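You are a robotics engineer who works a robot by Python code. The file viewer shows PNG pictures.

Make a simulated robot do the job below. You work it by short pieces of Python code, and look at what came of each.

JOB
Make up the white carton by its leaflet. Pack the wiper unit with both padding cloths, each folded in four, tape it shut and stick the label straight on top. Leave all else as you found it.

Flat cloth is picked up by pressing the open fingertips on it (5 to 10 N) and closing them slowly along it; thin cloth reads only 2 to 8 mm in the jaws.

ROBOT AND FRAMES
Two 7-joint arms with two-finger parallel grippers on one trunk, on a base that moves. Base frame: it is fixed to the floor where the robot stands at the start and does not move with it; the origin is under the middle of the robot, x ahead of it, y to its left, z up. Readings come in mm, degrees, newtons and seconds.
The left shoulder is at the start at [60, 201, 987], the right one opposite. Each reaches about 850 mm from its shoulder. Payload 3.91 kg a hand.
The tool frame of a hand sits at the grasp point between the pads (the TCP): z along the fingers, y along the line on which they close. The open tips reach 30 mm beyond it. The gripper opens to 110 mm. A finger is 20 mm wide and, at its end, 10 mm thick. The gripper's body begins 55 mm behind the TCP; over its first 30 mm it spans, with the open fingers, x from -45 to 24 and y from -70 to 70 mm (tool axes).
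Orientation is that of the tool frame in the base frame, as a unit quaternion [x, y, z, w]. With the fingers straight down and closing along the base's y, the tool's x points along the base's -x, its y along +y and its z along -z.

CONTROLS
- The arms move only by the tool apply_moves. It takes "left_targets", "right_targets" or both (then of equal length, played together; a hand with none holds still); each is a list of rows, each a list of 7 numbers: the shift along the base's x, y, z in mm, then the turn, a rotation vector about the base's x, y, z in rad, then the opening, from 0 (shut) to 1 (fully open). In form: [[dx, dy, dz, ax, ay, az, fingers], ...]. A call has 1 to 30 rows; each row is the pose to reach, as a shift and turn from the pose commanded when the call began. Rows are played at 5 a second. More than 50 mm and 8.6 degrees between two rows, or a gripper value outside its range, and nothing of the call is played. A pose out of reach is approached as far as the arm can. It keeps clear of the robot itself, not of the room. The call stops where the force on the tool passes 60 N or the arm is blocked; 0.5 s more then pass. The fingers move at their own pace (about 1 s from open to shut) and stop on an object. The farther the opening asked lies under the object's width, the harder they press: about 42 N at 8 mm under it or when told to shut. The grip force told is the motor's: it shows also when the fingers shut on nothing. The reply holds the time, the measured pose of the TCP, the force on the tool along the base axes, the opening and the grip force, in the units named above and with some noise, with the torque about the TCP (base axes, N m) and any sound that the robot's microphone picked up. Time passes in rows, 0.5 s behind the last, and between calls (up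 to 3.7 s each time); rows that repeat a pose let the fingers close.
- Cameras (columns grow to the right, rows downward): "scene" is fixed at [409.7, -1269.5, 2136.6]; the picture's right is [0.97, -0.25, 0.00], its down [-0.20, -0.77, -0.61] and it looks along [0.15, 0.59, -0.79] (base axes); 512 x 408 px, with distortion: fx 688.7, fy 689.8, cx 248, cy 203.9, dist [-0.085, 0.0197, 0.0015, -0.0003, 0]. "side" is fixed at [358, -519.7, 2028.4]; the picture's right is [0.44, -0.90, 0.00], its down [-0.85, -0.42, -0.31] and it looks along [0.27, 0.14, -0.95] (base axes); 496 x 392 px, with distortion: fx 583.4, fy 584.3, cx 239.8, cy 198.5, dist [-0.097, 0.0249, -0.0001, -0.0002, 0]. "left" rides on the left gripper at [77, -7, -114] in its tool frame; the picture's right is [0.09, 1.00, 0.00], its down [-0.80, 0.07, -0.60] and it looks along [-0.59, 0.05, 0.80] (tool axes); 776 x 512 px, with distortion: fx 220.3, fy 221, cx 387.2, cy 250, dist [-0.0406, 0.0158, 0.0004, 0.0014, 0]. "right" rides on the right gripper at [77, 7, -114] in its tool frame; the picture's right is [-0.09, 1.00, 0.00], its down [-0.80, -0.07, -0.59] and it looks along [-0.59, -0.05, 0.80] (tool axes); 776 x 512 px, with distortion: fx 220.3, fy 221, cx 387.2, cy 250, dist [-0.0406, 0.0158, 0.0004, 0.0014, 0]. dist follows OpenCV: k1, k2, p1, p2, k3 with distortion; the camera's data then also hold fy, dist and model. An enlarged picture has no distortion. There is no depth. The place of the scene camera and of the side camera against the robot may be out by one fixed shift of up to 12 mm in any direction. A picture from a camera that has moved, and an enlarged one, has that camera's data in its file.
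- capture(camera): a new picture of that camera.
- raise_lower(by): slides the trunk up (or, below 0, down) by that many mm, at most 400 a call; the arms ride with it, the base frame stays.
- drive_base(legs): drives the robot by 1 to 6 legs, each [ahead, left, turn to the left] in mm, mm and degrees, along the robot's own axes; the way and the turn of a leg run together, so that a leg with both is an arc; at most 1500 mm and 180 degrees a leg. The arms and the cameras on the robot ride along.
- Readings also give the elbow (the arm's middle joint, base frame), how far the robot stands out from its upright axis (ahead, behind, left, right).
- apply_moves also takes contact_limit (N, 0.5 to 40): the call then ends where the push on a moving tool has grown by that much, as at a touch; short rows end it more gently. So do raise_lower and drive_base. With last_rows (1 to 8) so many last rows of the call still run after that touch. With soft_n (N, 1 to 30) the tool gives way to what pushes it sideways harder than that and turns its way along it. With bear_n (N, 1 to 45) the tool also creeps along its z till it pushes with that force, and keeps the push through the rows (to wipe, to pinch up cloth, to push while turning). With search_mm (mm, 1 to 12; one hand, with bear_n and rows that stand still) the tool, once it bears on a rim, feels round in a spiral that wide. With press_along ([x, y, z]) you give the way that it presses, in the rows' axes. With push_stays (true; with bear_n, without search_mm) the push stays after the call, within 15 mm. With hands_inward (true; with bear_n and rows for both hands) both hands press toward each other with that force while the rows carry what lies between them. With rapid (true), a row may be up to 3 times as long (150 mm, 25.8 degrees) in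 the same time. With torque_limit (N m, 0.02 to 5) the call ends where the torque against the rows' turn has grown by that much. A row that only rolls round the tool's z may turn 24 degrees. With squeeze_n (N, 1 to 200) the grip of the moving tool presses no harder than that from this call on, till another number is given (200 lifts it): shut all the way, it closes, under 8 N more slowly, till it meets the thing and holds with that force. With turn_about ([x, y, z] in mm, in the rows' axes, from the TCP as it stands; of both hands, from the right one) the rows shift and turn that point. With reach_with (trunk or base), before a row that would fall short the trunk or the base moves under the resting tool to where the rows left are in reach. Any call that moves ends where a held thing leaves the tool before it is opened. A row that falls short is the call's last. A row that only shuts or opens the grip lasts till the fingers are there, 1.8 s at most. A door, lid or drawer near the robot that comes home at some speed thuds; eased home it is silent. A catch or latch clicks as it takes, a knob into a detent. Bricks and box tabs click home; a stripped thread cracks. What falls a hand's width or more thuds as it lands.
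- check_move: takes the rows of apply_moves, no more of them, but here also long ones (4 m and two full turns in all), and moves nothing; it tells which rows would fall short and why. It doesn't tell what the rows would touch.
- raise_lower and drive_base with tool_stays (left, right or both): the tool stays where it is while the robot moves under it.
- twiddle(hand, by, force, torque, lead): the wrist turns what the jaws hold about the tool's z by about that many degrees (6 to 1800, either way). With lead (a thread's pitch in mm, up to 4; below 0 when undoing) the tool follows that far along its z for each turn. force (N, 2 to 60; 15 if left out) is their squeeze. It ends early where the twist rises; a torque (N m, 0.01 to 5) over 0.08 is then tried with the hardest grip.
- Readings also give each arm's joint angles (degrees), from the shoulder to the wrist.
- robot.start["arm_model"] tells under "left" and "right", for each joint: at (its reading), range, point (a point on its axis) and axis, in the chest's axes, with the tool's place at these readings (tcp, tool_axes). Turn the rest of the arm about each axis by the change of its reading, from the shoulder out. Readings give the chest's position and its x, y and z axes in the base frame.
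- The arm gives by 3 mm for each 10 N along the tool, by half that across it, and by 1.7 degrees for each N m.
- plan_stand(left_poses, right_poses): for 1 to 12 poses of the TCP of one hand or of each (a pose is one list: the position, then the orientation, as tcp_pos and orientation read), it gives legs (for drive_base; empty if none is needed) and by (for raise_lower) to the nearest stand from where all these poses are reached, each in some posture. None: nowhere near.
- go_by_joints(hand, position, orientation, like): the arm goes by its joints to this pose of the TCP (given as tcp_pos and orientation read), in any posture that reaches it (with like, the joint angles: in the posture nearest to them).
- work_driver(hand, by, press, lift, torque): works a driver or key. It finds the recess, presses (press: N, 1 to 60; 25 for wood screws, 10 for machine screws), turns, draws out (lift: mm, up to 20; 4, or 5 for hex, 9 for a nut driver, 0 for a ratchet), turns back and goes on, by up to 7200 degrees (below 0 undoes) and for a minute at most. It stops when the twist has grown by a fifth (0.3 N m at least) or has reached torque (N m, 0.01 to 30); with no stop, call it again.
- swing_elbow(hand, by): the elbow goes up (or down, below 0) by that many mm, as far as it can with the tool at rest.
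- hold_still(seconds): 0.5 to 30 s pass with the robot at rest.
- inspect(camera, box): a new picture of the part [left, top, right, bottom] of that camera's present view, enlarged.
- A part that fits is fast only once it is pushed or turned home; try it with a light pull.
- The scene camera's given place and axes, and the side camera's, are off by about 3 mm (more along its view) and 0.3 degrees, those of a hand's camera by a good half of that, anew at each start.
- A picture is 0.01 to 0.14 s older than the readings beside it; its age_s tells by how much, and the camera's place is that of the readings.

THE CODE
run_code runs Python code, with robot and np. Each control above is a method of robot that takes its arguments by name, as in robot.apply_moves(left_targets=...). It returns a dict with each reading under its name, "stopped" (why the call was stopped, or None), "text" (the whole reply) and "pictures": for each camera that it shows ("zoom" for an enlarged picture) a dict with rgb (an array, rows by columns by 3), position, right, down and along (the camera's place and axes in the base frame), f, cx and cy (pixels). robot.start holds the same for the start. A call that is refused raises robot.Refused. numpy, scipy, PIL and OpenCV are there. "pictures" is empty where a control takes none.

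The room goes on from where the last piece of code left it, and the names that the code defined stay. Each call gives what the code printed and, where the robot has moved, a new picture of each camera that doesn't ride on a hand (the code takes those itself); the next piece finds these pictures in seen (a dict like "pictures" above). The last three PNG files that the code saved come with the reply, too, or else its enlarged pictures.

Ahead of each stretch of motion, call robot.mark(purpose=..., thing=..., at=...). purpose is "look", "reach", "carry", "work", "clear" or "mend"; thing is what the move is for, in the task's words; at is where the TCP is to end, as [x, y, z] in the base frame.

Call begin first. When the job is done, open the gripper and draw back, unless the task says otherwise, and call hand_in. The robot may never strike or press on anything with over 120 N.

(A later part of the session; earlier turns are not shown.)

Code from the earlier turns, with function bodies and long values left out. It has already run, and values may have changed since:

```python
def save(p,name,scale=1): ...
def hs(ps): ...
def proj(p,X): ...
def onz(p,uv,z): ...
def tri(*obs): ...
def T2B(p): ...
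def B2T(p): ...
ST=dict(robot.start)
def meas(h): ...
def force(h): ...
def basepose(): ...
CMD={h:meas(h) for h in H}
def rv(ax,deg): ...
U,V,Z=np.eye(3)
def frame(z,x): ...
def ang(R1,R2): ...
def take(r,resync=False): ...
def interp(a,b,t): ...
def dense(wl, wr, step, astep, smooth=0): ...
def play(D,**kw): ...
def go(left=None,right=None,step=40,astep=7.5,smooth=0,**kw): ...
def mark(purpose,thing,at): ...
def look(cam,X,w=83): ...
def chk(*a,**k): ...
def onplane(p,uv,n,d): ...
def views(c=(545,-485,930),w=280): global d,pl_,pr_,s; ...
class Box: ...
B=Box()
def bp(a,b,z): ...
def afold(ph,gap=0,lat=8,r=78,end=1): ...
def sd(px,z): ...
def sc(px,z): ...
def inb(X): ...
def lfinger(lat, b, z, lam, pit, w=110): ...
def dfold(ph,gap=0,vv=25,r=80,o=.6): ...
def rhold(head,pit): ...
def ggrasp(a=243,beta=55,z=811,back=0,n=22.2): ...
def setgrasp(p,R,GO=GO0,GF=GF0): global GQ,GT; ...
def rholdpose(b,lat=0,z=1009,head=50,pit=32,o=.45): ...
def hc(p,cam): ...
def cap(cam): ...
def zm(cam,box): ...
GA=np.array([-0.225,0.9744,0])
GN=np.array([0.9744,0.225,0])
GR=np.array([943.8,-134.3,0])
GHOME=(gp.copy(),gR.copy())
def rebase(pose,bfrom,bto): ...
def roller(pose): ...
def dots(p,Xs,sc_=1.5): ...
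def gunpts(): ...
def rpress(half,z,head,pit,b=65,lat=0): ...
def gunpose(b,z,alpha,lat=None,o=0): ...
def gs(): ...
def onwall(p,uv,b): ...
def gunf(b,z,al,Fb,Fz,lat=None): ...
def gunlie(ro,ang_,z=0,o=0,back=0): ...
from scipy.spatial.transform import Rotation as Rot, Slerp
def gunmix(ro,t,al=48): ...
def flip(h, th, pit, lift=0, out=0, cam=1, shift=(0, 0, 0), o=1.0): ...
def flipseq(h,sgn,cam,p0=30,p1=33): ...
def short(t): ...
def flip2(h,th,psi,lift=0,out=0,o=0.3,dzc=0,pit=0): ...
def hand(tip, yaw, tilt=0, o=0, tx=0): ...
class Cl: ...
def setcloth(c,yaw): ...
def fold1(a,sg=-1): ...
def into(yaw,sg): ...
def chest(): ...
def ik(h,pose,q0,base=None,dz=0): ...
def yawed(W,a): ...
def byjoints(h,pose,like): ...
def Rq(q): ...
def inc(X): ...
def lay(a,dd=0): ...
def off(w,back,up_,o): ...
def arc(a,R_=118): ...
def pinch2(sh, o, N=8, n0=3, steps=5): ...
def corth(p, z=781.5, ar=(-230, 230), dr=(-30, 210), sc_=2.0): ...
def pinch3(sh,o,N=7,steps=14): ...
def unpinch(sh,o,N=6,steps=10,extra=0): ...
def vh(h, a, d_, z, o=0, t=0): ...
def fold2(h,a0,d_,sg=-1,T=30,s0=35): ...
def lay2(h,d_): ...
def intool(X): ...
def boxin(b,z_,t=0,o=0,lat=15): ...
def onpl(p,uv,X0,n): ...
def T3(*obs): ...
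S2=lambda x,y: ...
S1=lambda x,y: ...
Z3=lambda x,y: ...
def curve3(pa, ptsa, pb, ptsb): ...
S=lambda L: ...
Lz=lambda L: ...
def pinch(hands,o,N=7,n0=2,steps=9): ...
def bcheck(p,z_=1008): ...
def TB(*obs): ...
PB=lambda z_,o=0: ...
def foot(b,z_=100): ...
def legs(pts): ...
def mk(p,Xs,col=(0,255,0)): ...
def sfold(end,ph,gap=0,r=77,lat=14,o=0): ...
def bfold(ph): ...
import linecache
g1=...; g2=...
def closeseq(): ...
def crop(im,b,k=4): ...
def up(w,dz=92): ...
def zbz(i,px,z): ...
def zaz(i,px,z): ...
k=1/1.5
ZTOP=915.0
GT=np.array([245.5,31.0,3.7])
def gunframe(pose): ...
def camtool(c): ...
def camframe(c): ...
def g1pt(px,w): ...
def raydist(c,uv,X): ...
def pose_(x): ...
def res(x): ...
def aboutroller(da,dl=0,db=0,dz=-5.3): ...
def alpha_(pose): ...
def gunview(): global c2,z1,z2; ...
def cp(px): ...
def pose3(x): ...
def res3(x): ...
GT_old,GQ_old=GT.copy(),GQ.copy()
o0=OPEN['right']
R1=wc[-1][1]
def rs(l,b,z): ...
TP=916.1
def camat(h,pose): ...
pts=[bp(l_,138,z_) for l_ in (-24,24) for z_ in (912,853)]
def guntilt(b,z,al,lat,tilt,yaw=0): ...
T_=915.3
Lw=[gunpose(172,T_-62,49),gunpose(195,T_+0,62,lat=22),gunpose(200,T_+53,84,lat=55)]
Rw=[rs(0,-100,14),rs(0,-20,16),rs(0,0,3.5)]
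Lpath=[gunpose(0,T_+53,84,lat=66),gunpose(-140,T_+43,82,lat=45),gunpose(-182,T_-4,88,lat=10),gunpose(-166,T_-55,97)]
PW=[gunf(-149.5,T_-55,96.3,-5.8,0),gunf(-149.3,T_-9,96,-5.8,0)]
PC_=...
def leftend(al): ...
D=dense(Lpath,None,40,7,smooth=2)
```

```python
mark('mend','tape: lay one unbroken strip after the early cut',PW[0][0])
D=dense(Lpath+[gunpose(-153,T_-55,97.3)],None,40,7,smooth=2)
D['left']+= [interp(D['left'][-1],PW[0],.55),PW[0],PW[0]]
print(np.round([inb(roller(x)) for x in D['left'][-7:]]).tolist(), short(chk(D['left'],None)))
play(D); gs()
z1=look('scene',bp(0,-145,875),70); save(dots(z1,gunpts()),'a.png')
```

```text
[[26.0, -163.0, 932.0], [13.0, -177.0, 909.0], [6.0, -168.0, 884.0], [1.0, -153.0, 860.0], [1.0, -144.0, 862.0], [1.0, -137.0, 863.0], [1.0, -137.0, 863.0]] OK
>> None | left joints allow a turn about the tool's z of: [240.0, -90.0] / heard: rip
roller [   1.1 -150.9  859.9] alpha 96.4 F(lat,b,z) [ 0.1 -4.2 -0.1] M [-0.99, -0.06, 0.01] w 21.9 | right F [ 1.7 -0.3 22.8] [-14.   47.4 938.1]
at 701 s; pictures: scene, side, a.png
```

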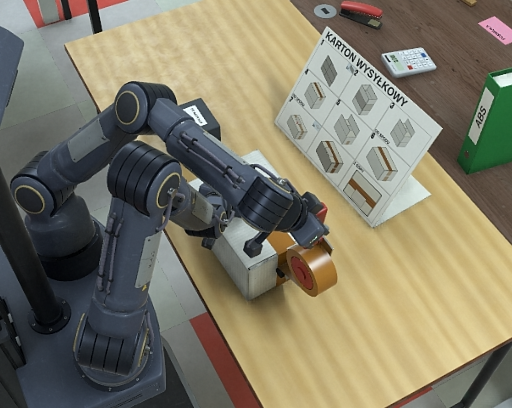

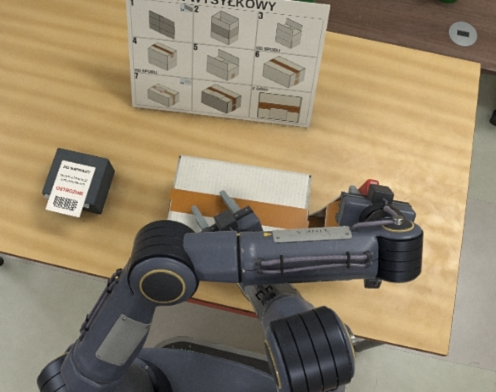

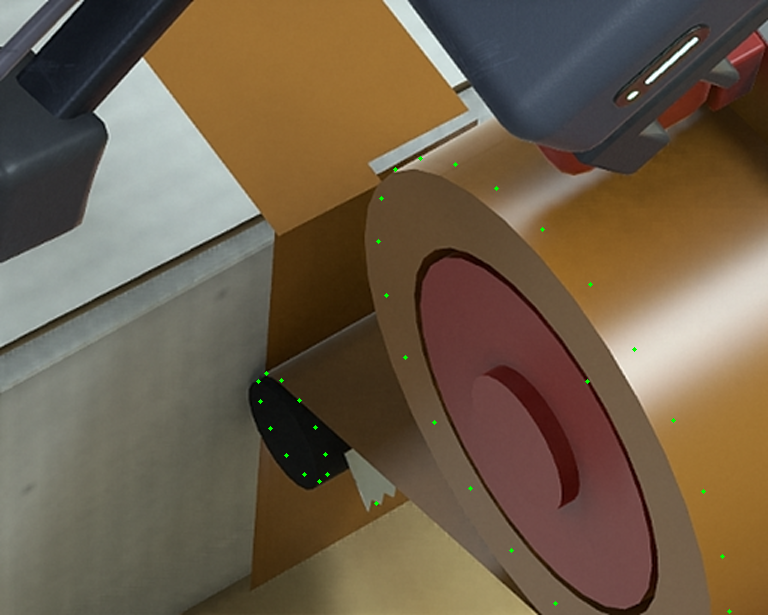

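```python
PW=[gunf(-150.6,T_-55,96.3,-7.6,0),gunf(-150.2,T_-10,96,-7.4,0)]
PC_=[gunf(-150,T_-1.5,95,-5,1),gunf(-147.5,T_+5.6,93.5,-3,2.4),gunf(-143,T_+10.4,91.5,-1.8,4.3),gunf(-136,T_+12.4,89.5,-1.4,7.5),gunf(-120,T_+12.3,88,-1.2,10),gunf(-76,T_+12.2,86,-1.3,12)]
print(short(chk(PW+PC_,None)))
go(PW,step=10); gs()
f=force('left')@B.ev
if -7<f<-4.8:
    play({'left':PC_[:5]}); gs()
    if ST['left_width']<22.4 and inb(roller(meas('left')))[1]>-128:
        go(PC_[5:],step=15); gs()
gunview()
```

```text
OK
>> None | left joints allow a turn about the tool's z of: [240.0, -100.0] / heard: rip
roller [  -1.  -150.1  904.9] alpha 96.5 F(lat,b,z) [ 0.1 -5.2 -0.2] M [-1.3, -0.02, 0.0] w 21.9 | right F [ 1.3 -0.1 22.3] [-14.   47.3 938.1]
>> None | left joints allow a turn about the tool's z of: [250.0, -100.0] / heard: rip
roller [  -0.6 -126.3  927.6] alpha 86.6 F(lat,b,z) [ 0.   0.7 10.2] M [0.19, 0.19, -0.01] w 21.9 | right F [ 1.6 -0.2 22.1] [-14.7  47.9 938. ]
>> None | left joints allow a turn about the tool's z of: [250.0, -100.0] / heard: rip
roller [ -0.6 -77.  927.5] alpha 86.0 F(lat,b,z) [ 0.8 -1.2 12. ] M [-0.05, 0.14, -0.01] w 21.9 | right F [ 1.4 -0.9 21.8] [-14.6  48.2 938. ]
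at 705 s; pictures: scene, side, a.png
```

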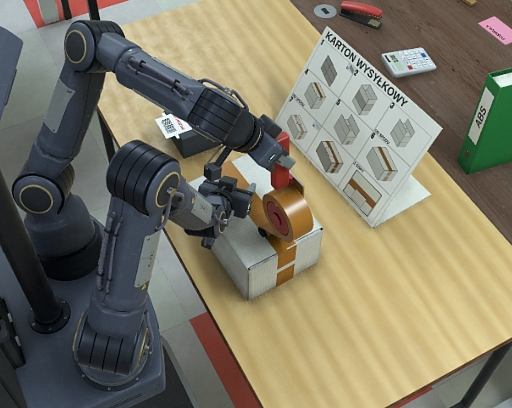

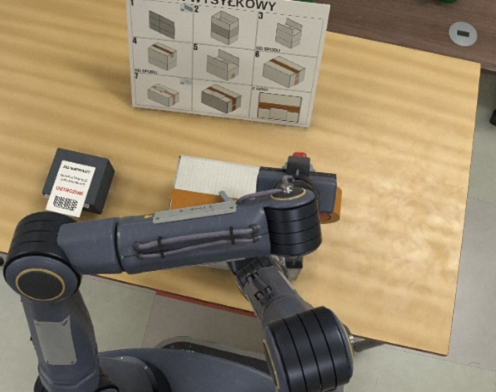

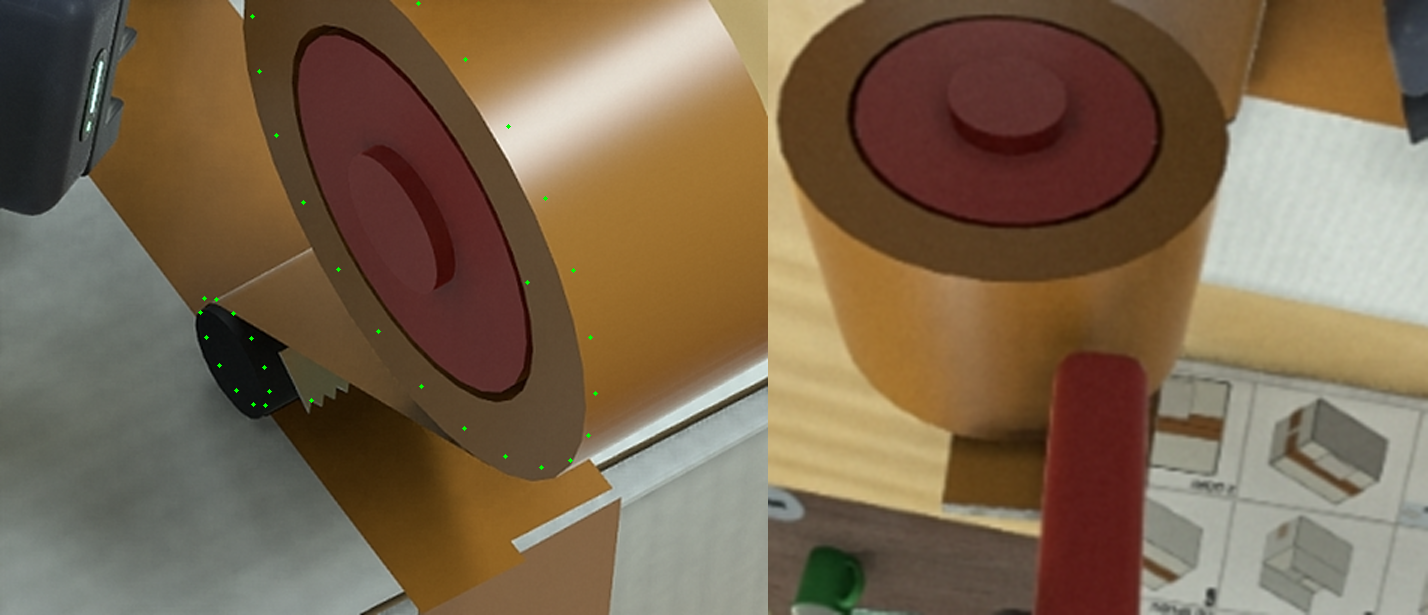

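```python
GL=3.0; ZR=927.6
WL=[gunf(-75,ZR,86,-1.3,13),gunf(-70,ZR,86,-1.3,13),gunf(0,ZR,80,-1.3,12),gunf(60,ZR,69,-1.3,11),gunf(96,ZR,57,-1.2,10),gunf(108,ZR,52,-1.2,9.5)]
WR=[rs(-15,0,8),rs(-75,0,17),rs(-85,-35,17),rs(-75,-85,15),rs(-22,-100,12),rs(0,-100,3.5)]
t=chk(WL,WR); print(t[:100])
if t.startswith('every'):
    mark('mend','tape: unbroken strip along the top seam',WL[-1][0])
    go(WL,WR,step=22,astep=4,smooth=2); gs()
    mark('work','hold the carton down',meas('right')[0])
    r=take(robot.apply_moves(right_targets=[[0,0,-4,0,0,0,o0]]+[[0,0,-8,0,0,0,o0]]*2,bear_n=22,press_along=[0,0,-1],push_stays=True))
    CMD['right']=(meas('right')[0]-0.42*force('right')[2]*Z,R1); gs()
    z1=look('scene',bp(0,115,930),60); z2=look('side',bp(0,115,930),60); save(hs([dots(z1,gunpts()),dots(z2,gunpts())]),'a.png')
```

```text
every row is in reach
>> None | left joints allow a turn about the tool's z of: [170.0, -190.0] / right joints allow a turn about the tool's z of: [330.0, -270.0] / heard: rip, rip, rip
roller [  3.2 106.4 928.7] alpha 51.7 F(lat,b,z) [ 1.4 -0.6 10.4] M [-1.23, -0.01, -0.05] w 21.9 | right F [ 1.1 -0.1  0.4] [-15.1 -53.2 944. ]
>> None | right joints allow a turn about the tool's z of: [330.0, -260.0]
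roller [  2.5 106.9 928.7] alpha 51.8 F(lat,b,z) [ 1.4  0.3 12.2] M [-1.21, 0.01, -0.05] w 21.9 | right F [ 1.7 -0.4 26.7] [-14.7 -52.1 938. ]
at 710 s; pictures: scene, side, a.png
```

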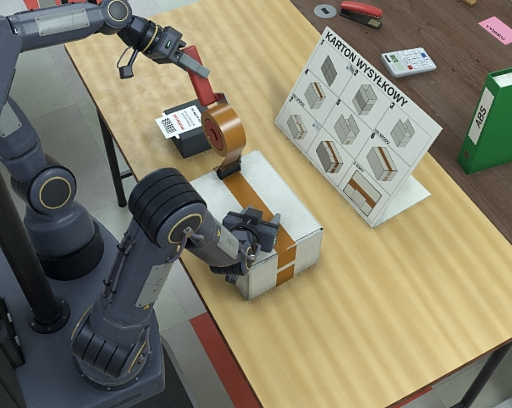

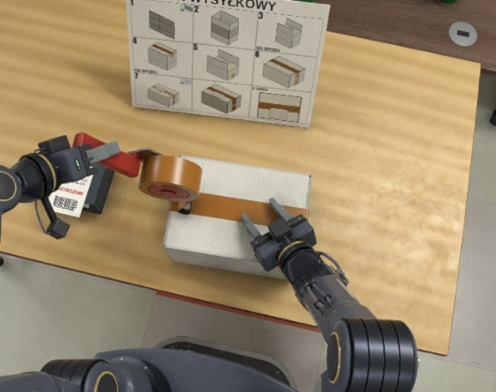

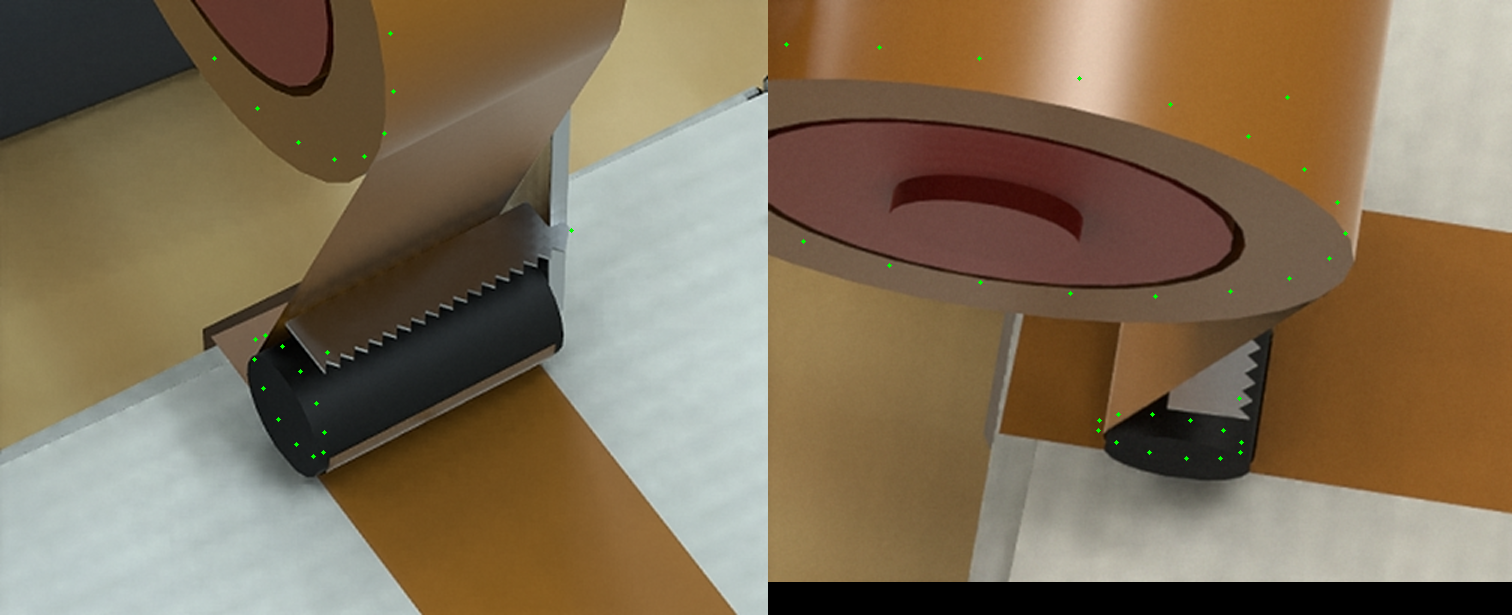

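```python
GL=2.2; al=33; TP=916.4
P=[gunf(124.5,TP+12,42,-1,8),gunf(136.5,TP+11.7,al+1,-0.7,7.5),gunf(144.5,TP+8.4,al,1,4),gunf(149.6,TP+2.4,al,1.5,1.5),gunf(151.3,TP-4.6,al,3.8,0.7),gunf(151.1,TP-11.6,al,7,0.8)]
P2=[gunf(151.1,TP-66,al,7,0.8)]
t=chk(P+P2,None); print(t[:100])
if t.startswith('every'):
    mark('mend','tape: unbroken strip down the left end wall',P2[-1][0])
    go(P,step=11,astep=3.5); gs()
    f=force('left')@B.ev
    if 5.0<f<8 and inb(roller(meas('left')))[2]<TP-5:
        go(P2,step=12); gs()
```

```text
every row is in reach
>> None | left joints allow a turn about the tool's z of: [120.0, -220.0] / heard: rip, rip
roller [  1.2 151.7 902.7] alpha 33.1 F(lat,b,z) [1.1 6.6 0.3] M [1.35, 0.23, -0.13] w 21.9 | right F [ 1.7 -0.4 22. ] [-14.6 -50.9 938.2]
>> None | left joints allow a turn about the tool's z of: [110.0, -230.0] / heard: rip, snap, rip
roller [  0.3 151.8 847.8] alpha 33.3 F(lat,b,z) [0.9 6.9 0.7] M [1.34, 0.29, -0.21] w 21.9 | right F [ 1.7 -0.4 21.3] [-14.5 -51.1 938.2]
at 715 s; pictures: scene, side
```

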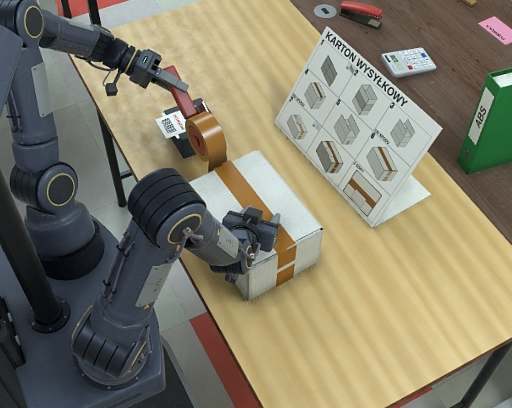

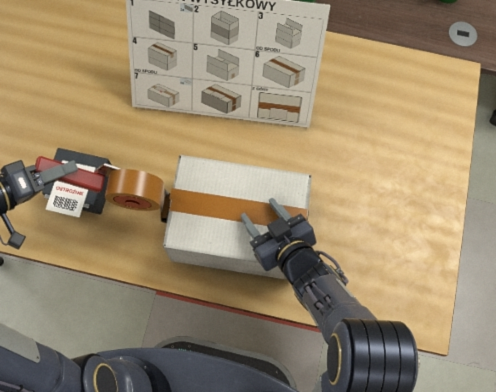

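```python
P3=[gunf(152.2,TP-66,39,6.6,0.5),gunf(153.4,TP-66,45,6.4,0.5),gunf(153.2,TP-66,50,6.2,0.5)]
mark('work','cut the tape',P3[-1][0])
go(P3,step=25,astep=4,smooth=1); gs()
z3=zm('left',[400,0,520,80]); save(z3,'a.png',1.0)
print(GHOME, GT_old, GT); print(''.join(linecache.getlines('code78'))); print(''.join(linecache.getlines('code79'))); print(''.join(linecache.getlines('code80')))
```

```text
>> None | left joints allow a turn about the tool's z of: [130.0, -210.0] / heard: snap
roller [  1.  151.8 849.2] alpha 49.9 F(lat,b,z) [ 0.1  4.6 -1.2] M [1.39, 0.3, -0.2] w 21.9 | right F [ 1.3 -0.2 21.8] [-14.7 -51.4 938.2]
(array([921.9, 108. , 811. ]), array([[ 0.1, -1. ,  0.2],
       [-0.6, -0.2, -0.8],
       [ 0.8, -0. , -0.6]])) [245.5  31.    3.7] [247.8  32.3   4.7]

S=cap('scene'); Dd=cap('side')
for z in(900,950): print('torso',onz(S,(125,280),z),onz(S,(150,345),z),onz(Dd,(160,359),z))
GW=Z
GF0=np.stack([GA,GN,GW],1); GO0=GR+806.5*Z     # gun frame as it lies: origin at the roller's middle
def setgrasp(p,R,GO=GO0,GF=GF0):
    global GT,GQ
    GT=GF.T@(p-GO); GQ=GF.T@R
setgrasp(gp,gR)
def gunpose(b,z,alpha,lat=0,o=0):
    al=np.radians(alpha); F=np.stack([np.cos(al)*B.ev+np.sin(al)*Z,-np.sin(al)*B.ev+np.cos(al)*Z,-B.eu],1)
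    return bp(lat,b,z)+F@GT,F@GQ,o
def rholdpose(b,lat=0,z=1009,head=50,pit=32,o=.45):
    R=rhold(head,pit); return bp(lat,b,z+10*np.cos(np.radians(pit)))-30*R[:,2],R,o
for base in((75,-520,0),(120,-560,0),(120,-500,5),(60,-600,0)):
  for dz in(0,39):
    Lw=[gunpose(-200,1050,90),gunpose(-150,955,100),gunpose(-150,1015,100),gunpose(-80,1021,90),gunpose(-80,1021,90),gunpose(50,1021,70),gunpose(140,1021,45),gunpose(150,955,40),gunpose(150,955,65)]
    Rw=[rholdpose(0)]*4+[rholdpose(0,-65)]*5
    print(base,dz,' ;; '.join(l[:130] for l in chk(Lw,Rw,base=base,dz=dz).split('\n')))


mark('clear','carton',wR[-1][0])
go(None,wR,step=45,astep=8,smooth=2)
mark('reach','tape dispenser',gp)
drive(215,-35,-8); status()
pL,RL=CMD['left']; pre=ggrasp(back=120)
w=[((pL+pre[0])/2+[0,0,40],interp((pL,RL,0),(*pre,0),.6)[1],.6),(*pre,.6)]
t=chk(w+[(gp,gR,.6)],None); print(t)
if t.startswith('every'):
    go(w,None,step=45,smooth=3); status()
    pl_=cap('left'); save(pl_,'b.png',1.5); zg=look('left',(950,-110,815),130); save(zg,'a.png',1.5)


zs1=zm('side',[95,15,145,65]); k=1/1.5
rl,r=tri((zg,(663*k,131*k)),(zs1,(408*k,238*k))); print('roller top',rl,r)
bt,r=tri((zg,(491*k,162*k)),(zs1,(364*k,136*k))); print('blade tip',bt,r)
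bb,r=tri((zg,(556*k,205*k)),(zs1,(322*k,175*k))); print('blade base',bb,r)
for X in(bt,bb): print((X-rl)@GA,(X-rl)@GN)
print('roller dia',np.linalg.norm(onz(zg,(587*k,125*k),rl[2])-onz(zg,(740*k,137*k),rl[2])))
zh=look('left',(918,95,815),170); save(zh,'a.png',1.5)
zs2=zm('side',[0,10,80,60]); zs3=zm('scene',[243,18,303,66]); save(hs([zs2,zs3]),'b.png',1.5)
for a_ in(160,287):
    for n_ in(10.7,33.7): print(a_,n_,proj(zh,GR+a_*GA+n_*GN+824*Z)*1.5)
at 716 s; pictures: scene, side, a.png
```

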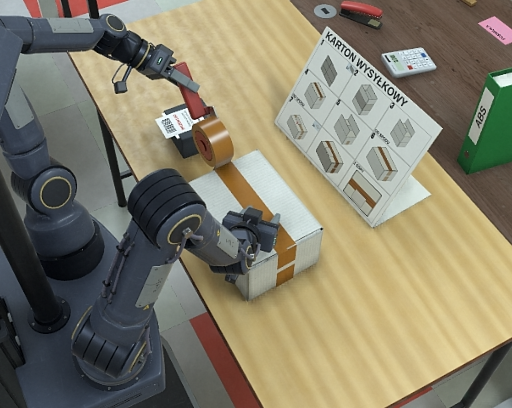

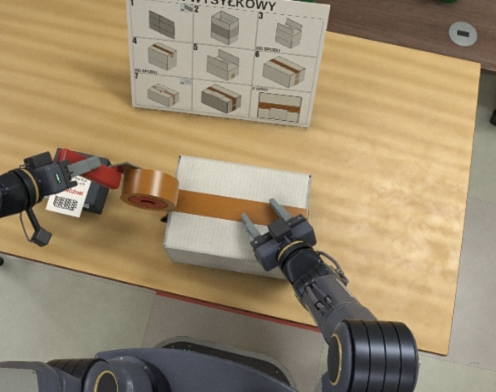

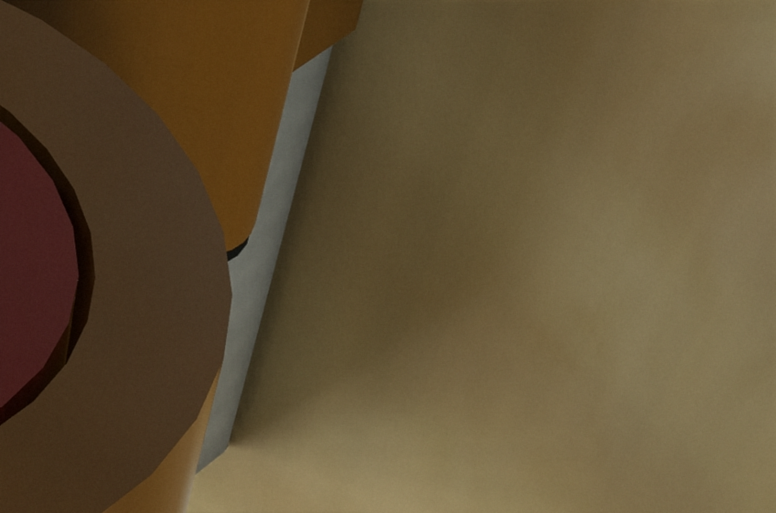

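```python
c2=cap('left'); print(proj(c2,[(542,-141,855),(485,-103,855),(485,-179,855)]))
zl=look('left',(535,-141,850),290); save(zl,'a.png',1.7)
l1=look('side',(835,-420,850),200); save(l1,'b.png',2.5)
l2=look('side',(830,-555,830),70); l3=look('side',(815,-290,830),70); save(hs([l3,l2]),'c.png',1.5)
```

```text
[[600.7 150.2]
 [762.4 125.8]
 [657.   51. ]]
at 716 s; pictures: a.png, b.png, c.png
```

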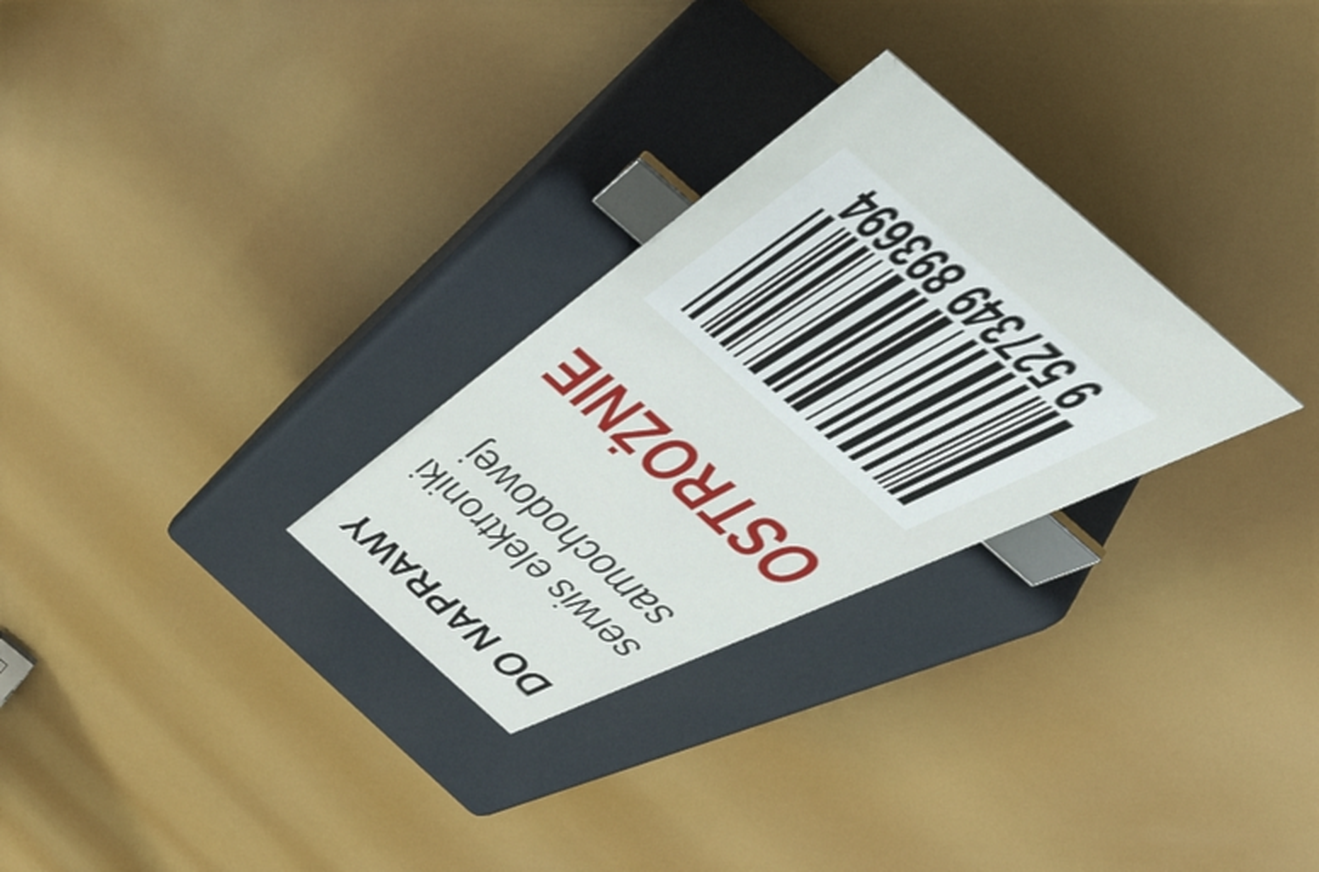

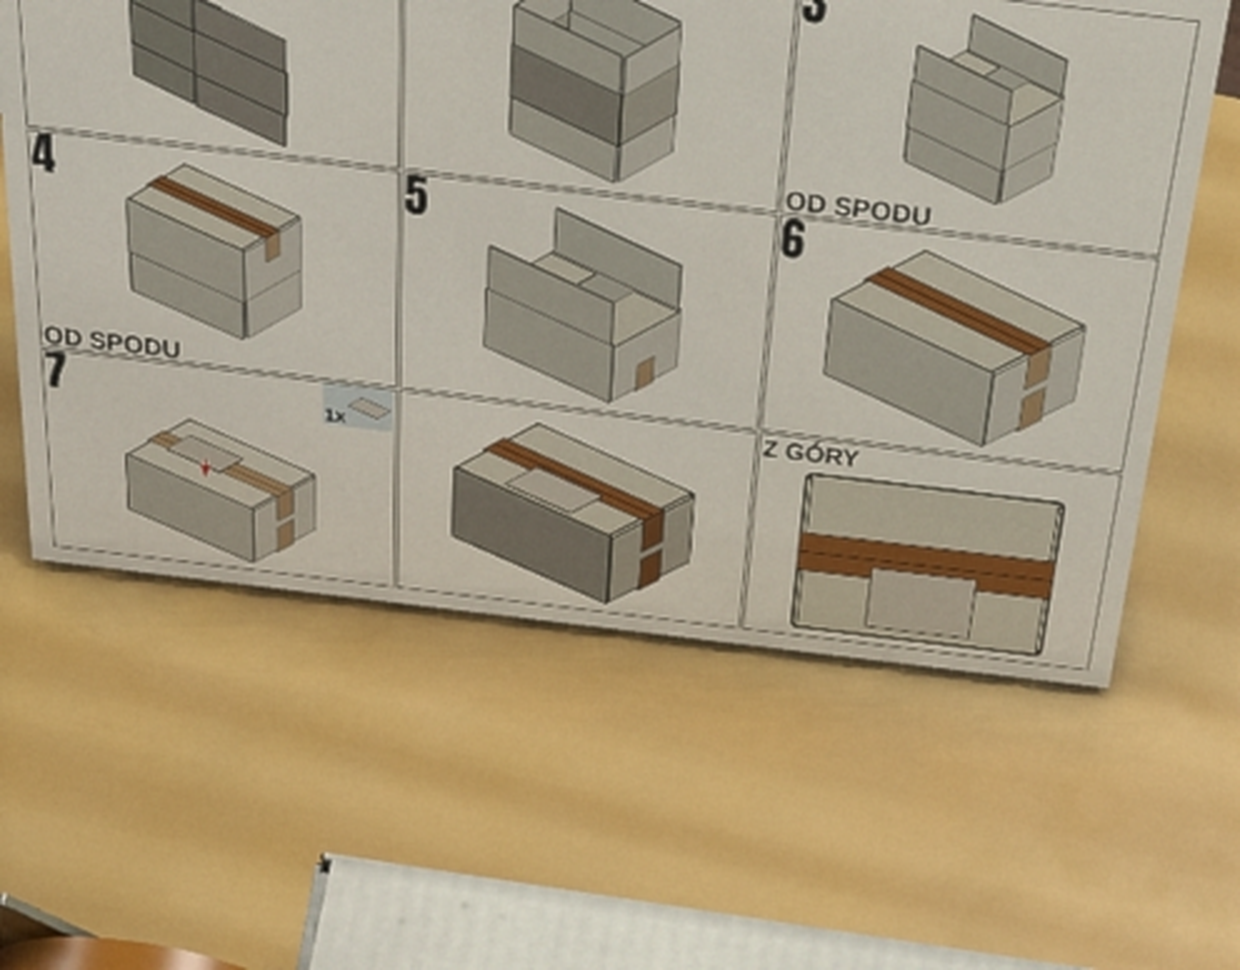

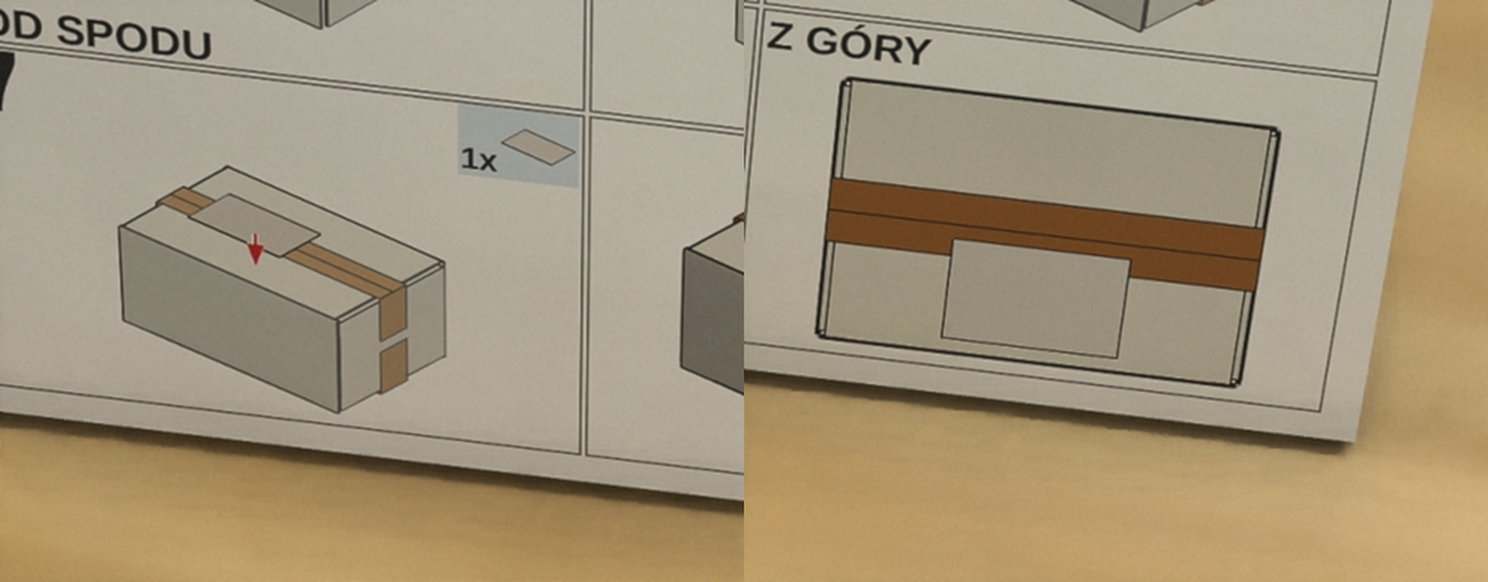

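```python
q=1/1.7
LNR,e1=tri((zl,(888*q,50*q)),(g1,(217*k,589*k))); LNL,e2=tri((zl,(1303*q,406*q)),(g1,(150*k,476*k)))
LFR,e3=tri((zl,(287*q,529*q)),(g1,(458*k,503*k)),(g2,(1191*k-512,398*k))); LFL,e4=tri((zl,(513*q,734*q)),(g1,(387*k,392*k)),(g2,(1047*k-512,368*k)))
for n_,X,e in (('NR',LNR,e1),('NL',LNL,e2),('FR',LFR,e3),('FL',LFL,e4)): print(n_,X,e)
print('bar R front',tri((zl,(642*q,156*q)),(g1,(284*k,590*k))),'bar L front',tri((zl,(1100*q,562*q)),(g1,(191*k,441*k))))
print('bar rear',onz(zl,(592*q,201*q),855),onz(zl,(1033*q,586*q),855))
for z_ in (854,856,858): print(z_,[onz(zl,(px[0]*q,px[1]*q),z_) for px in ((888,50),(1303,406),(287,529),(513,734))])
```

```text
NR [ 485.8 -176.2  851.5] [0.4, 0.4]
NL [487.2 -97.9 849.3] [0.2, 0.2]
FR [ 600.8 -177.8  852. ] [1.8, 1.0, 1.0]
FL [ 600.7 -101.4  853.1] [2.4, 0.9, 1.9]
bar R front (array([ 511.6, -188. ,  849. ]), [0.0, 0.0]) bar L front (array([512.3, -85.5, 848.8]), [0.5, 0.5])
bar rear [ 517.  -188.4  855. ] [517.3 -88.5 855. ]
854 [array([ 485.4, -176.5,  854. ]), array([485.8, -99.9, 854. ]), array([ 600.9, -176.7,  854. ]), array([601.3, -99.3, 854. ])]
856 [array([ 484.7, -176.7,  856. ]), array([ 485.1, -100.8,  856. ]), array([ 599.2, -177. ,  856. ]), array([ 599.6, -100.2,  856. ])]
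858 [array([ 483.9, -177. ,  858. ]), array([ 484.4, -101.7,  858. ]), array([ 597.6, -177.3,  858. ]), array([ 597.9, -101.1,  858. ])]
at 716 s; pictures: none, as the robot has not moved
```

```python
LC0=np.array([543.4,-138.1,853.]); LF0=np.eye(3)
def lgrasp(Lc,LF,psi=50,back=0,o=0,cam=1,tipxy=(-44.4,-22.6),dz=0):
    c_,s_=np.cos(np.radians(psi)),np.sin(np.radians(psi))
    R=LF@frame([c_,s_,0],cam*np.array([-s_,c_,0]))
    return Lc+LF@np.array([*tipxy,dz])-(30+back)*R[:,2],R,o
def lplace(tilt=13,up=0,lat=-47.5,b=0):
    Q=rv(B.ev,tilt); LF=Q@np.stack([-B.ev,B.eu,Z],1); edge=bp(lat+38.3,b,ZTOP+0.6+up)
    return edge-38.3*LF[:,1],LF
def lmid(c,yaw,tilt=0): return np.array(c,float),rv(Z,yaw)@rv(U,-tilt)
def lseq(psi,cam):
    return [lgrasp(LC0,LF0,psi,45,.3,cam),lgrasp(LC0,LF0,psi,0,.3,cam),lgrasp(LC0+[-15,0,25],LF0,psi,cam=cam),lgrasp(*lmid((520,-250,960),-35,5),psi,cam=cam),lgrasp(*lplace(13,30),psi,cam=cam),lgrasp(*lplace(),psi,cam=cam),lgrasp(*lplace(),psi,50,.1,cam)]
print([np.round(x[0]).tolist() for x in lseq(50,1)])
def quat(R): return Rot.from_matrix(np.stack([T2B(R[:,i]) for i in range(3)],1)).as_quat().tolist()
for cam in (1,-1):
    P=[[*map(float,T2B(x[0])),*quat(x[1])] for x in lseq(50,cam)]
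    try:
        r=robot.plan_stand(left_poses=P); print(cam,r['text'] if 'text' in r else r)
    except Exception as e: print(e)
```

```text
[[451.0, -218.0, 853.0], [480.0, -184.0, 853.0], [465.0, -184.0, 878.0], [442.0, -251.0, 964.0], [463.0, -450.0, 964.0], [463.0, -450.0, 934.0], [424.0, -420.0, 943.0]]
1 legs: [[-75.0, 0.0, 0.0]]
by: 100.0
-1 legs: [[-75.0, 0.0, 0.0]]
by: 100.0
at 716 s; pictures: scene, side
```

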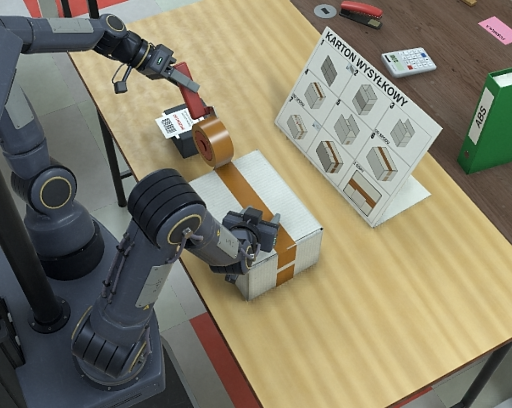

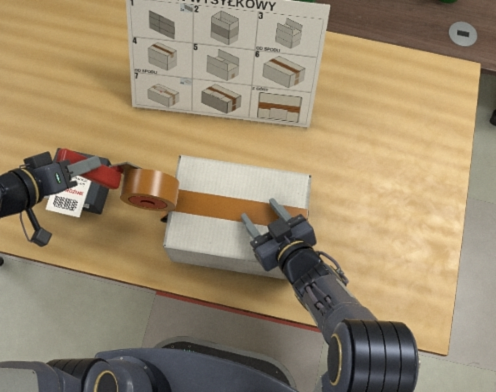

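```python
def lpress(lat,b,z=0,tilt=15,yaw=None,o=0,tx=0): return hand(bp(lat,b,ZTOP+z),B.yaw if yaw is None else yaw,tilt,o,tx)
def tr(base,dz):
    return lambda w: (lambda r:(r[0]+dz*Z,r[1],r[2]))(rebase(w,basepose(),base))
for base in ((-60,-480,0),(-20,-480,0),(20,-520,0),(-60,-400,0),(-20,-400,0),(-20,-400,10),(-40,-560,10)):
  for dz in (0,100):
    out=[]
    for cam in (1,-1):
        S_=lseq(50,cam); f_=tr(base,dz)
        Rw=[f_(rs(-60,-250,80))]*2+[lpress(-16,-60,60)]*(len(S_)-2)+[lpress(-16,0,3)]*2
        Lw=[f_(gunpose(200,950,60)),(S_[0][0]+[-30,0,120],S_[0][1],.3)]+S_
        out.append(short(chk(Lw,Rw,base=base,dz=dz)))
    print(base,dz,out)
```

```text
(-60, -480, 0) 0 ['left: row 7, 8, 9 (row 7: joint 5 at its end; short by 160.0 mm and 53.0 degrees', 'OK']
(-60, -480, 0) 100 ['left: row 7, 8, 9 (row 7: the arm would meet the other arm; short by 133.0 mm and 43.0 degrees', 'OK']
(-20, -480, 0) 0 ['left: row 7, 8, 9 (row 7: joint 5 at its end; short by 160.0 mm and 52.0 degrees', 'OK']
(-20, -480, 0) 100 ['left: row 7, 8, 9 (row 7: the arm would meet the other arm; short by 120.0 mm and 38.0 degrees\nright: row 8 (r', 'OK']
(20, -520, 0) 0 ['left: row 6, 7, 8, 9 (row 6: joint 4, 5 at its end; short by 5.0 mm and 1.0 degrees\nright: row 8 (row 8: the a', 'OK']
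(20, -520, 0) 100 ['left: row 7, 8, 9 (row 7: joint 2, 5, 7 at its end; short by 25.0 mm and 7.0 degrees', 'OK']
(-60, -400, 0) 0 ['left: row 7, 8, 9 (row 7: joint 5 at its end; short by 96.0 mm and 30.0 degrees', 'OK']
(-60, -400, 0) 100 ['left: row 7, 8, 9 (row 7: the arm would meet the other arm; short by 81.0 mm and 26.0 degrees\nright: row 8 (ro', 'OK']
(-20, -400, 0) 0 ['left: row 7, 8, 9 (row 7: joint 5 at its end; short by 82.0 mm and 26.0 degrees', 'OK']
(-20, -400, 0) 100 ['left: row 7, 8, 9 (row 7: the arm would meet the other arm; short by 69.0 mm and 21.0 degrees\nright: row 8, 9 ', 'OK']
(-20, -400, 10) 0 ['left: row 7, 8, 9 (row 7: joint 5 at its end; short by 90.0 mm and 29.0 degrees', 'OK']
(-20, -400, 10) 100 ['left: row 7, 8, 9 (row 7: the arm would meet the other arm; short by 73.0 mm and 22.0 degrees\nright: row 8 (ro', 'OK']
(-40, -560, 10) 0 ['left: row 6, 7, 8, 9 (row 6: joint 5 at its end; short by 17.0 mm and 6.0 degrees\nright: row 8 (row 8: the arm', 'OK']
(-40, -560, 10) 100 ['left: row 7, 8, 9 (row 7: joint 5, 7 at its end; short by 108.0 mm and 36.0 degrees', 'OK']
at 716 s; pictures: scene, side
```

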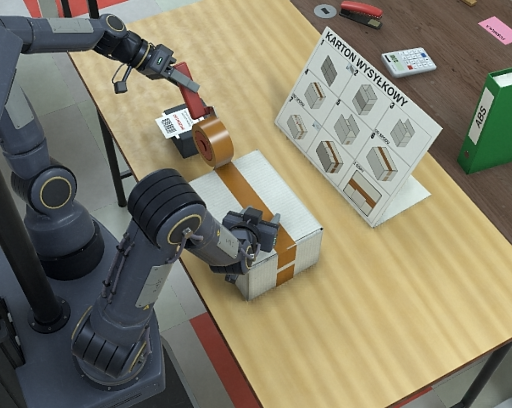

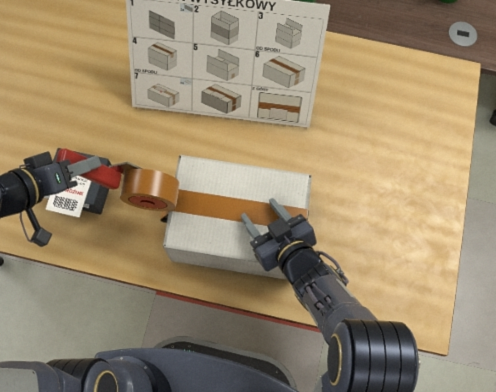

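```python
c2=cap('left'); p,R=meas('left')
def toolpt(uv,x): return R.T@(onplane(c2,uv,R[:,0],p@R[:,0]+x)-p)
for uv in ((229,264),(194,304),(533,283),(565,328),(105,428),(633,448),(220,512),(528,512)): print(uv,toolpt(uv,24),toolpt(uv,20))
def lseq2(psi,cam):
    tp=(-45.4,22.6); g=lambda L,F,**k_: lgrasp(L,F,psi,cam=cam,tipxy=tp,**k_)
    return [g(LC0+[-30,30,0],LF0,o=.3),g(LC0,LF0,o=.3),g(LC0+[-15,0,25],LF0),g(np.array([520,-300,965.]),rv(Z,45)),g(*lplace2(13,30)),g(*lplace2()),g(*lplace2(),back=50,o=.1)]
def lplace2(tilt=13,up=0,lat=-47.5,b=0):
    Q=rv(B.ev,tilt); LF=Q@np.stack([B.ev,-B.eu,Z],1); edge=bp(lat+38.3,b,ZTOP+0.6+up)
    return edge+38.3*LF[:,1],LF
print([np.round(x[0]).tolist() for x in lseq2(-80,1)])
for base in ((-60,-480,0),(-60,-400,0),(0,-400,0),(-60,-400,-15),(-20,-330,-25)):
  for dz in (0,100):
    out=[]
    for cam in (1,-1):
        S_=lseq2(-80,cam); f_=tr(base,dz)
        Rw=[f_(rs(-60,-250,80))]*2+[lpress(-16,-160,60,25)]*(len(S_)-2)+[lpress(-16,0,3,25)]*2
        Lw=[f_(gunpose(200,950,60)),(S_[0][0]+[-30,0,120],S_[0][1],.3)]+S_
        out.append(short(chk(Lw,Rw,base=base,dz=dz))[:70])
    print(base,dz,out)
```

```text
(229, 264) [ 24.  -55.2 -57.5] [ 20.  -59.  -53.1]
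(194, 304) [ 24.  -55.1 -74.9] [ 20.  -58.9 -71.9]
(533, 283) [ 24.   53.9 -56.9] [ 20.   58.4 -52.5]
(565, 328) [ 24.   53.6 -76. ] [ 20.   58.  -73.1]
(105, 428) [  24.   -51.1 -102. ] [  20.   -54.6 -101.1]
(633, 448) [  24.    48.6 -103.1] [  20.    52.7 -102.2]
(220, 512) [  24.   -25.7 -111.7] [  20.   -27.3 -111.5]
(528, 512) [  24.    22.5 -111.5] [  20.    24.6 -111.3]
[[463.0, -56.0, 853.0], [493.0, -86.0, 853.0], [478.0, -86.0, 878.0], [447.0, -299.0, 965.0], [464.0, -564.0, 966.0], [464.0, -564.0, 936.0], [417.0, -576.0, 947.0]]
(-60, -480, 0) 0 ['left: row 3, 4 (row 3: joint 6, 7 at its end; short by 24.0 mm and 0.0', 'OK']
(-60, -480, 0) 100 ['left: row 3, 4, 5, 6 (row 3: joint 6, 7 at its end; short by 109.0 mm ', 'left: row 3, 4 (row 3: joint 6 at its end; short by 11.0 mm and 0.0 de']
(-60, -400, 0) 0 ['OK', 'OK']
(-60, -400, 0) 100 ['left: row 3, 4, 5, 6 (row 3: joint 2, 7 at its end; short by 62.0 mm a', 'OK']
(0, -400, 0) 0 ['OK', 'OK']
(0, -400, 0) 100 ['left: row 3, 4, 5, 6 (row 3: joint 2, 7 at its end; short by 54.0 mm a', 'left: row 7, 8, 9 (row 7: joint 2, 6 at its end; short by 44.0 mm and ']
(-60, -400, -15) 0 ['right: row 3 (row 3: the arm is stretched; short by 4.0 mm and 1.0 deg', 'right: row 3 (row 3: the arm is stretched; short by 4.0 mm and 1.0 deg']
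(-60, -400, -15) 100 ['left: row 3, 4, 5, 6 (row 3: joint 2, 7 at its end; short by 51.0 mm a', 'left: row 7, 8, 9 (row 7: joint 2, 6 at its end; short by 19.0 mm and ']
(-20, -330, -25) 0 ['left: row 2, 3, 4, 5, 6, 7, 8, 9 (row 2: joint 2, 7 at its end; short ', 'left: row 7, 8, 9 (row 7: joint 2, 6 at its end; short by 114.0 mm and']
(-20, -330, -25) 100 ['left: row 3, 4, 5, 6, 7, 8, 9 (row 3: joint 2, 7 at its end; short by ', "left: row 6, 7, 8, 9 (row 6: the arm would meet the robot's body; shor"]
at 716 s; pictures: scene, side
```

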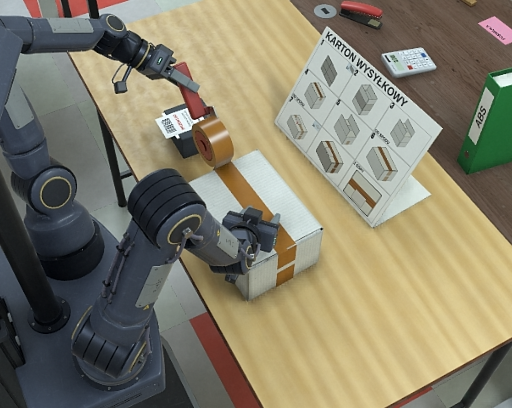

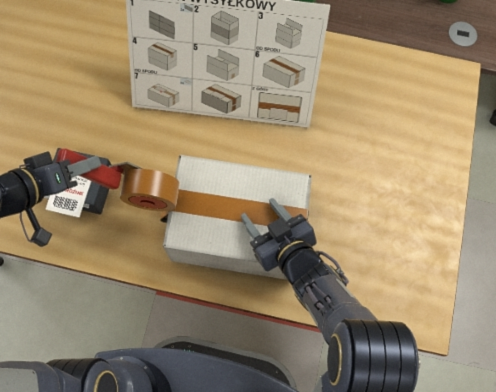

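```python
print(GA,GN,np.degrees(np.arctan2(GA[1],GA[0])))
GHA=np.degrees(np.arctan2(GA[1],GA[0])); home=gunlie(GR[:2],GHA,0); print(home[0],np.round(home[1],2).tolist())
def gunmix2(ro,t,al=50):
    R=Slerp([0,1],Rot.from_matrix([gunpose(0,0,al)[1],home[1]]))(t).as_matrix()
    return np.array(ro,float)+R@GQ.T@GT,R,0
print(ang(gunpose(0,0,50)[1],home[1]))
pre_drive=[gunpose(174,T_-62,50),gunmix2((556,-325,925),.1),gunmix2((590,-375,995),.55)]
for base in ((210,-34,-7.6),(210,-80,-7.6),(208,-120,-8),(208,-160,-8)):
  for dz in (0,-60):
    f_=tr(base,dz); st=f_(pre_drive[-1])
    W=[f_(x) for x in pre_drive]+[gunmix2((860,-95,900),.92),gunlie((935,-125),GHA,35),home,(home[0]-45*home[1][:,2]+30*Z,home[1],.55)]
    print(base,dz,np.round(roller(st[:2])),short(chk(W,None,base=base,dz=dz)))
```

```text
[-0.2  1.   0. ] [1.  0.2 0. ] 103.00234658179359
[919.5 114.4 812. ] [[0.13, -0.98, 0.17], [-0.6, -0.22, -0.77], [0.79, -0.0, -0.61]]
103.40127103351921
(210, -34, -7.6) 0 [721.  50. 995.] OK
(210, -34, -7.6) -60 [721.  50. 935.] OK
(210, -80, -7.6) 0 [721.   4. 995.] OK
(210, -80, -7.6) -60 [721.   4. 935.] OK
(208, -120, -8) 0 [719. -39. 995.] OK
(208, -120, -8) -60 [719. -39. 935.] OK
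(208, -160, -8) 0 [719. -79. 995.] OK
(208, -160, -8) -60 [719. -79. 935.] OK
at 716 s; pictures: scene, side
```

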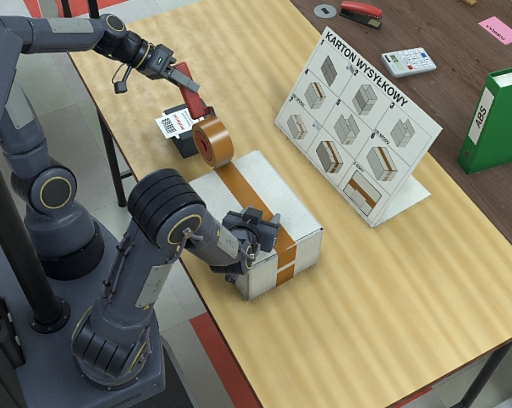

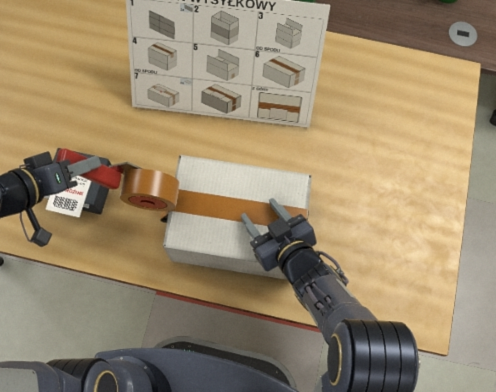

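```python
for base in ((200,-100,0),(200,-160,0),(200,-220,0),(200,-280,0),(205,-220,-7),(205,-280,-7),(170,-120,0),(150,-80,0)):
    f_=tr(base,0); st=f_(pre_drive[-1])
    W=[f_(x) for x in pre_drive]+[gunmix2((860,-95,900),.92),gunlie((935,-125),GHA,35),home,(home[0]+[15,15,-8],home[1],.55)]
    print(base,np.round(roller(st[:2])),short(chk(W,None,base=base,dz=0)))
print(basepose(),B2T(ST['left_elbow']))
```

```text
(200, -100, 0) [695.  51. 995.] left: row 7 (row 7: joint 4 at its end; short by 19.0 mm and 0.0 degrees
(200, -160, 0) [695.  -9. 995.] left: row 5, 6, 7 (row 5: joint 4 at its end; short by 11.0 mm and 1.0 degrees
(200, -220, 0) [695. -69. 995.] left: row 5, 6, 7 (row 5: joint 4 at its end; short by 61.0 mm and 5.0 degrees
(200, -280, 0) [ 695. -129.  995.] left: row 4, 5, 6, 7 (row 4: joint 4 at its end; short by 22.0 mm and 4.0 degrees
(205, -220, -7) [ 715. -130.  995.] left: row 5, 6, 7 (row 5: joint 4 at its end; short by 16.0 mm and 1.0 degrees
(205, -280, -7) [ 715. -190.  995.] left: row 5, 6, 7 (row 5: joint 4 at its end; short by 90.0 mm and 8.0 degrees
(170, -120, 0) [665.  31. 995.] left: row 5, 6, 7 (row 5: joint 4 at its end; short by 35.0 mm and 3.0 degrees
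(150, -80, 0) [645.  71. 995.] left: row 5, 6, 7 (row 5: joint 4 at its end; short by 51.0 mm and 4.0 degrees
[  94.1 -524.1   -0.2] [ 133.7 -209.9 1335. ]
at 716 s; pictures: scene, side
```

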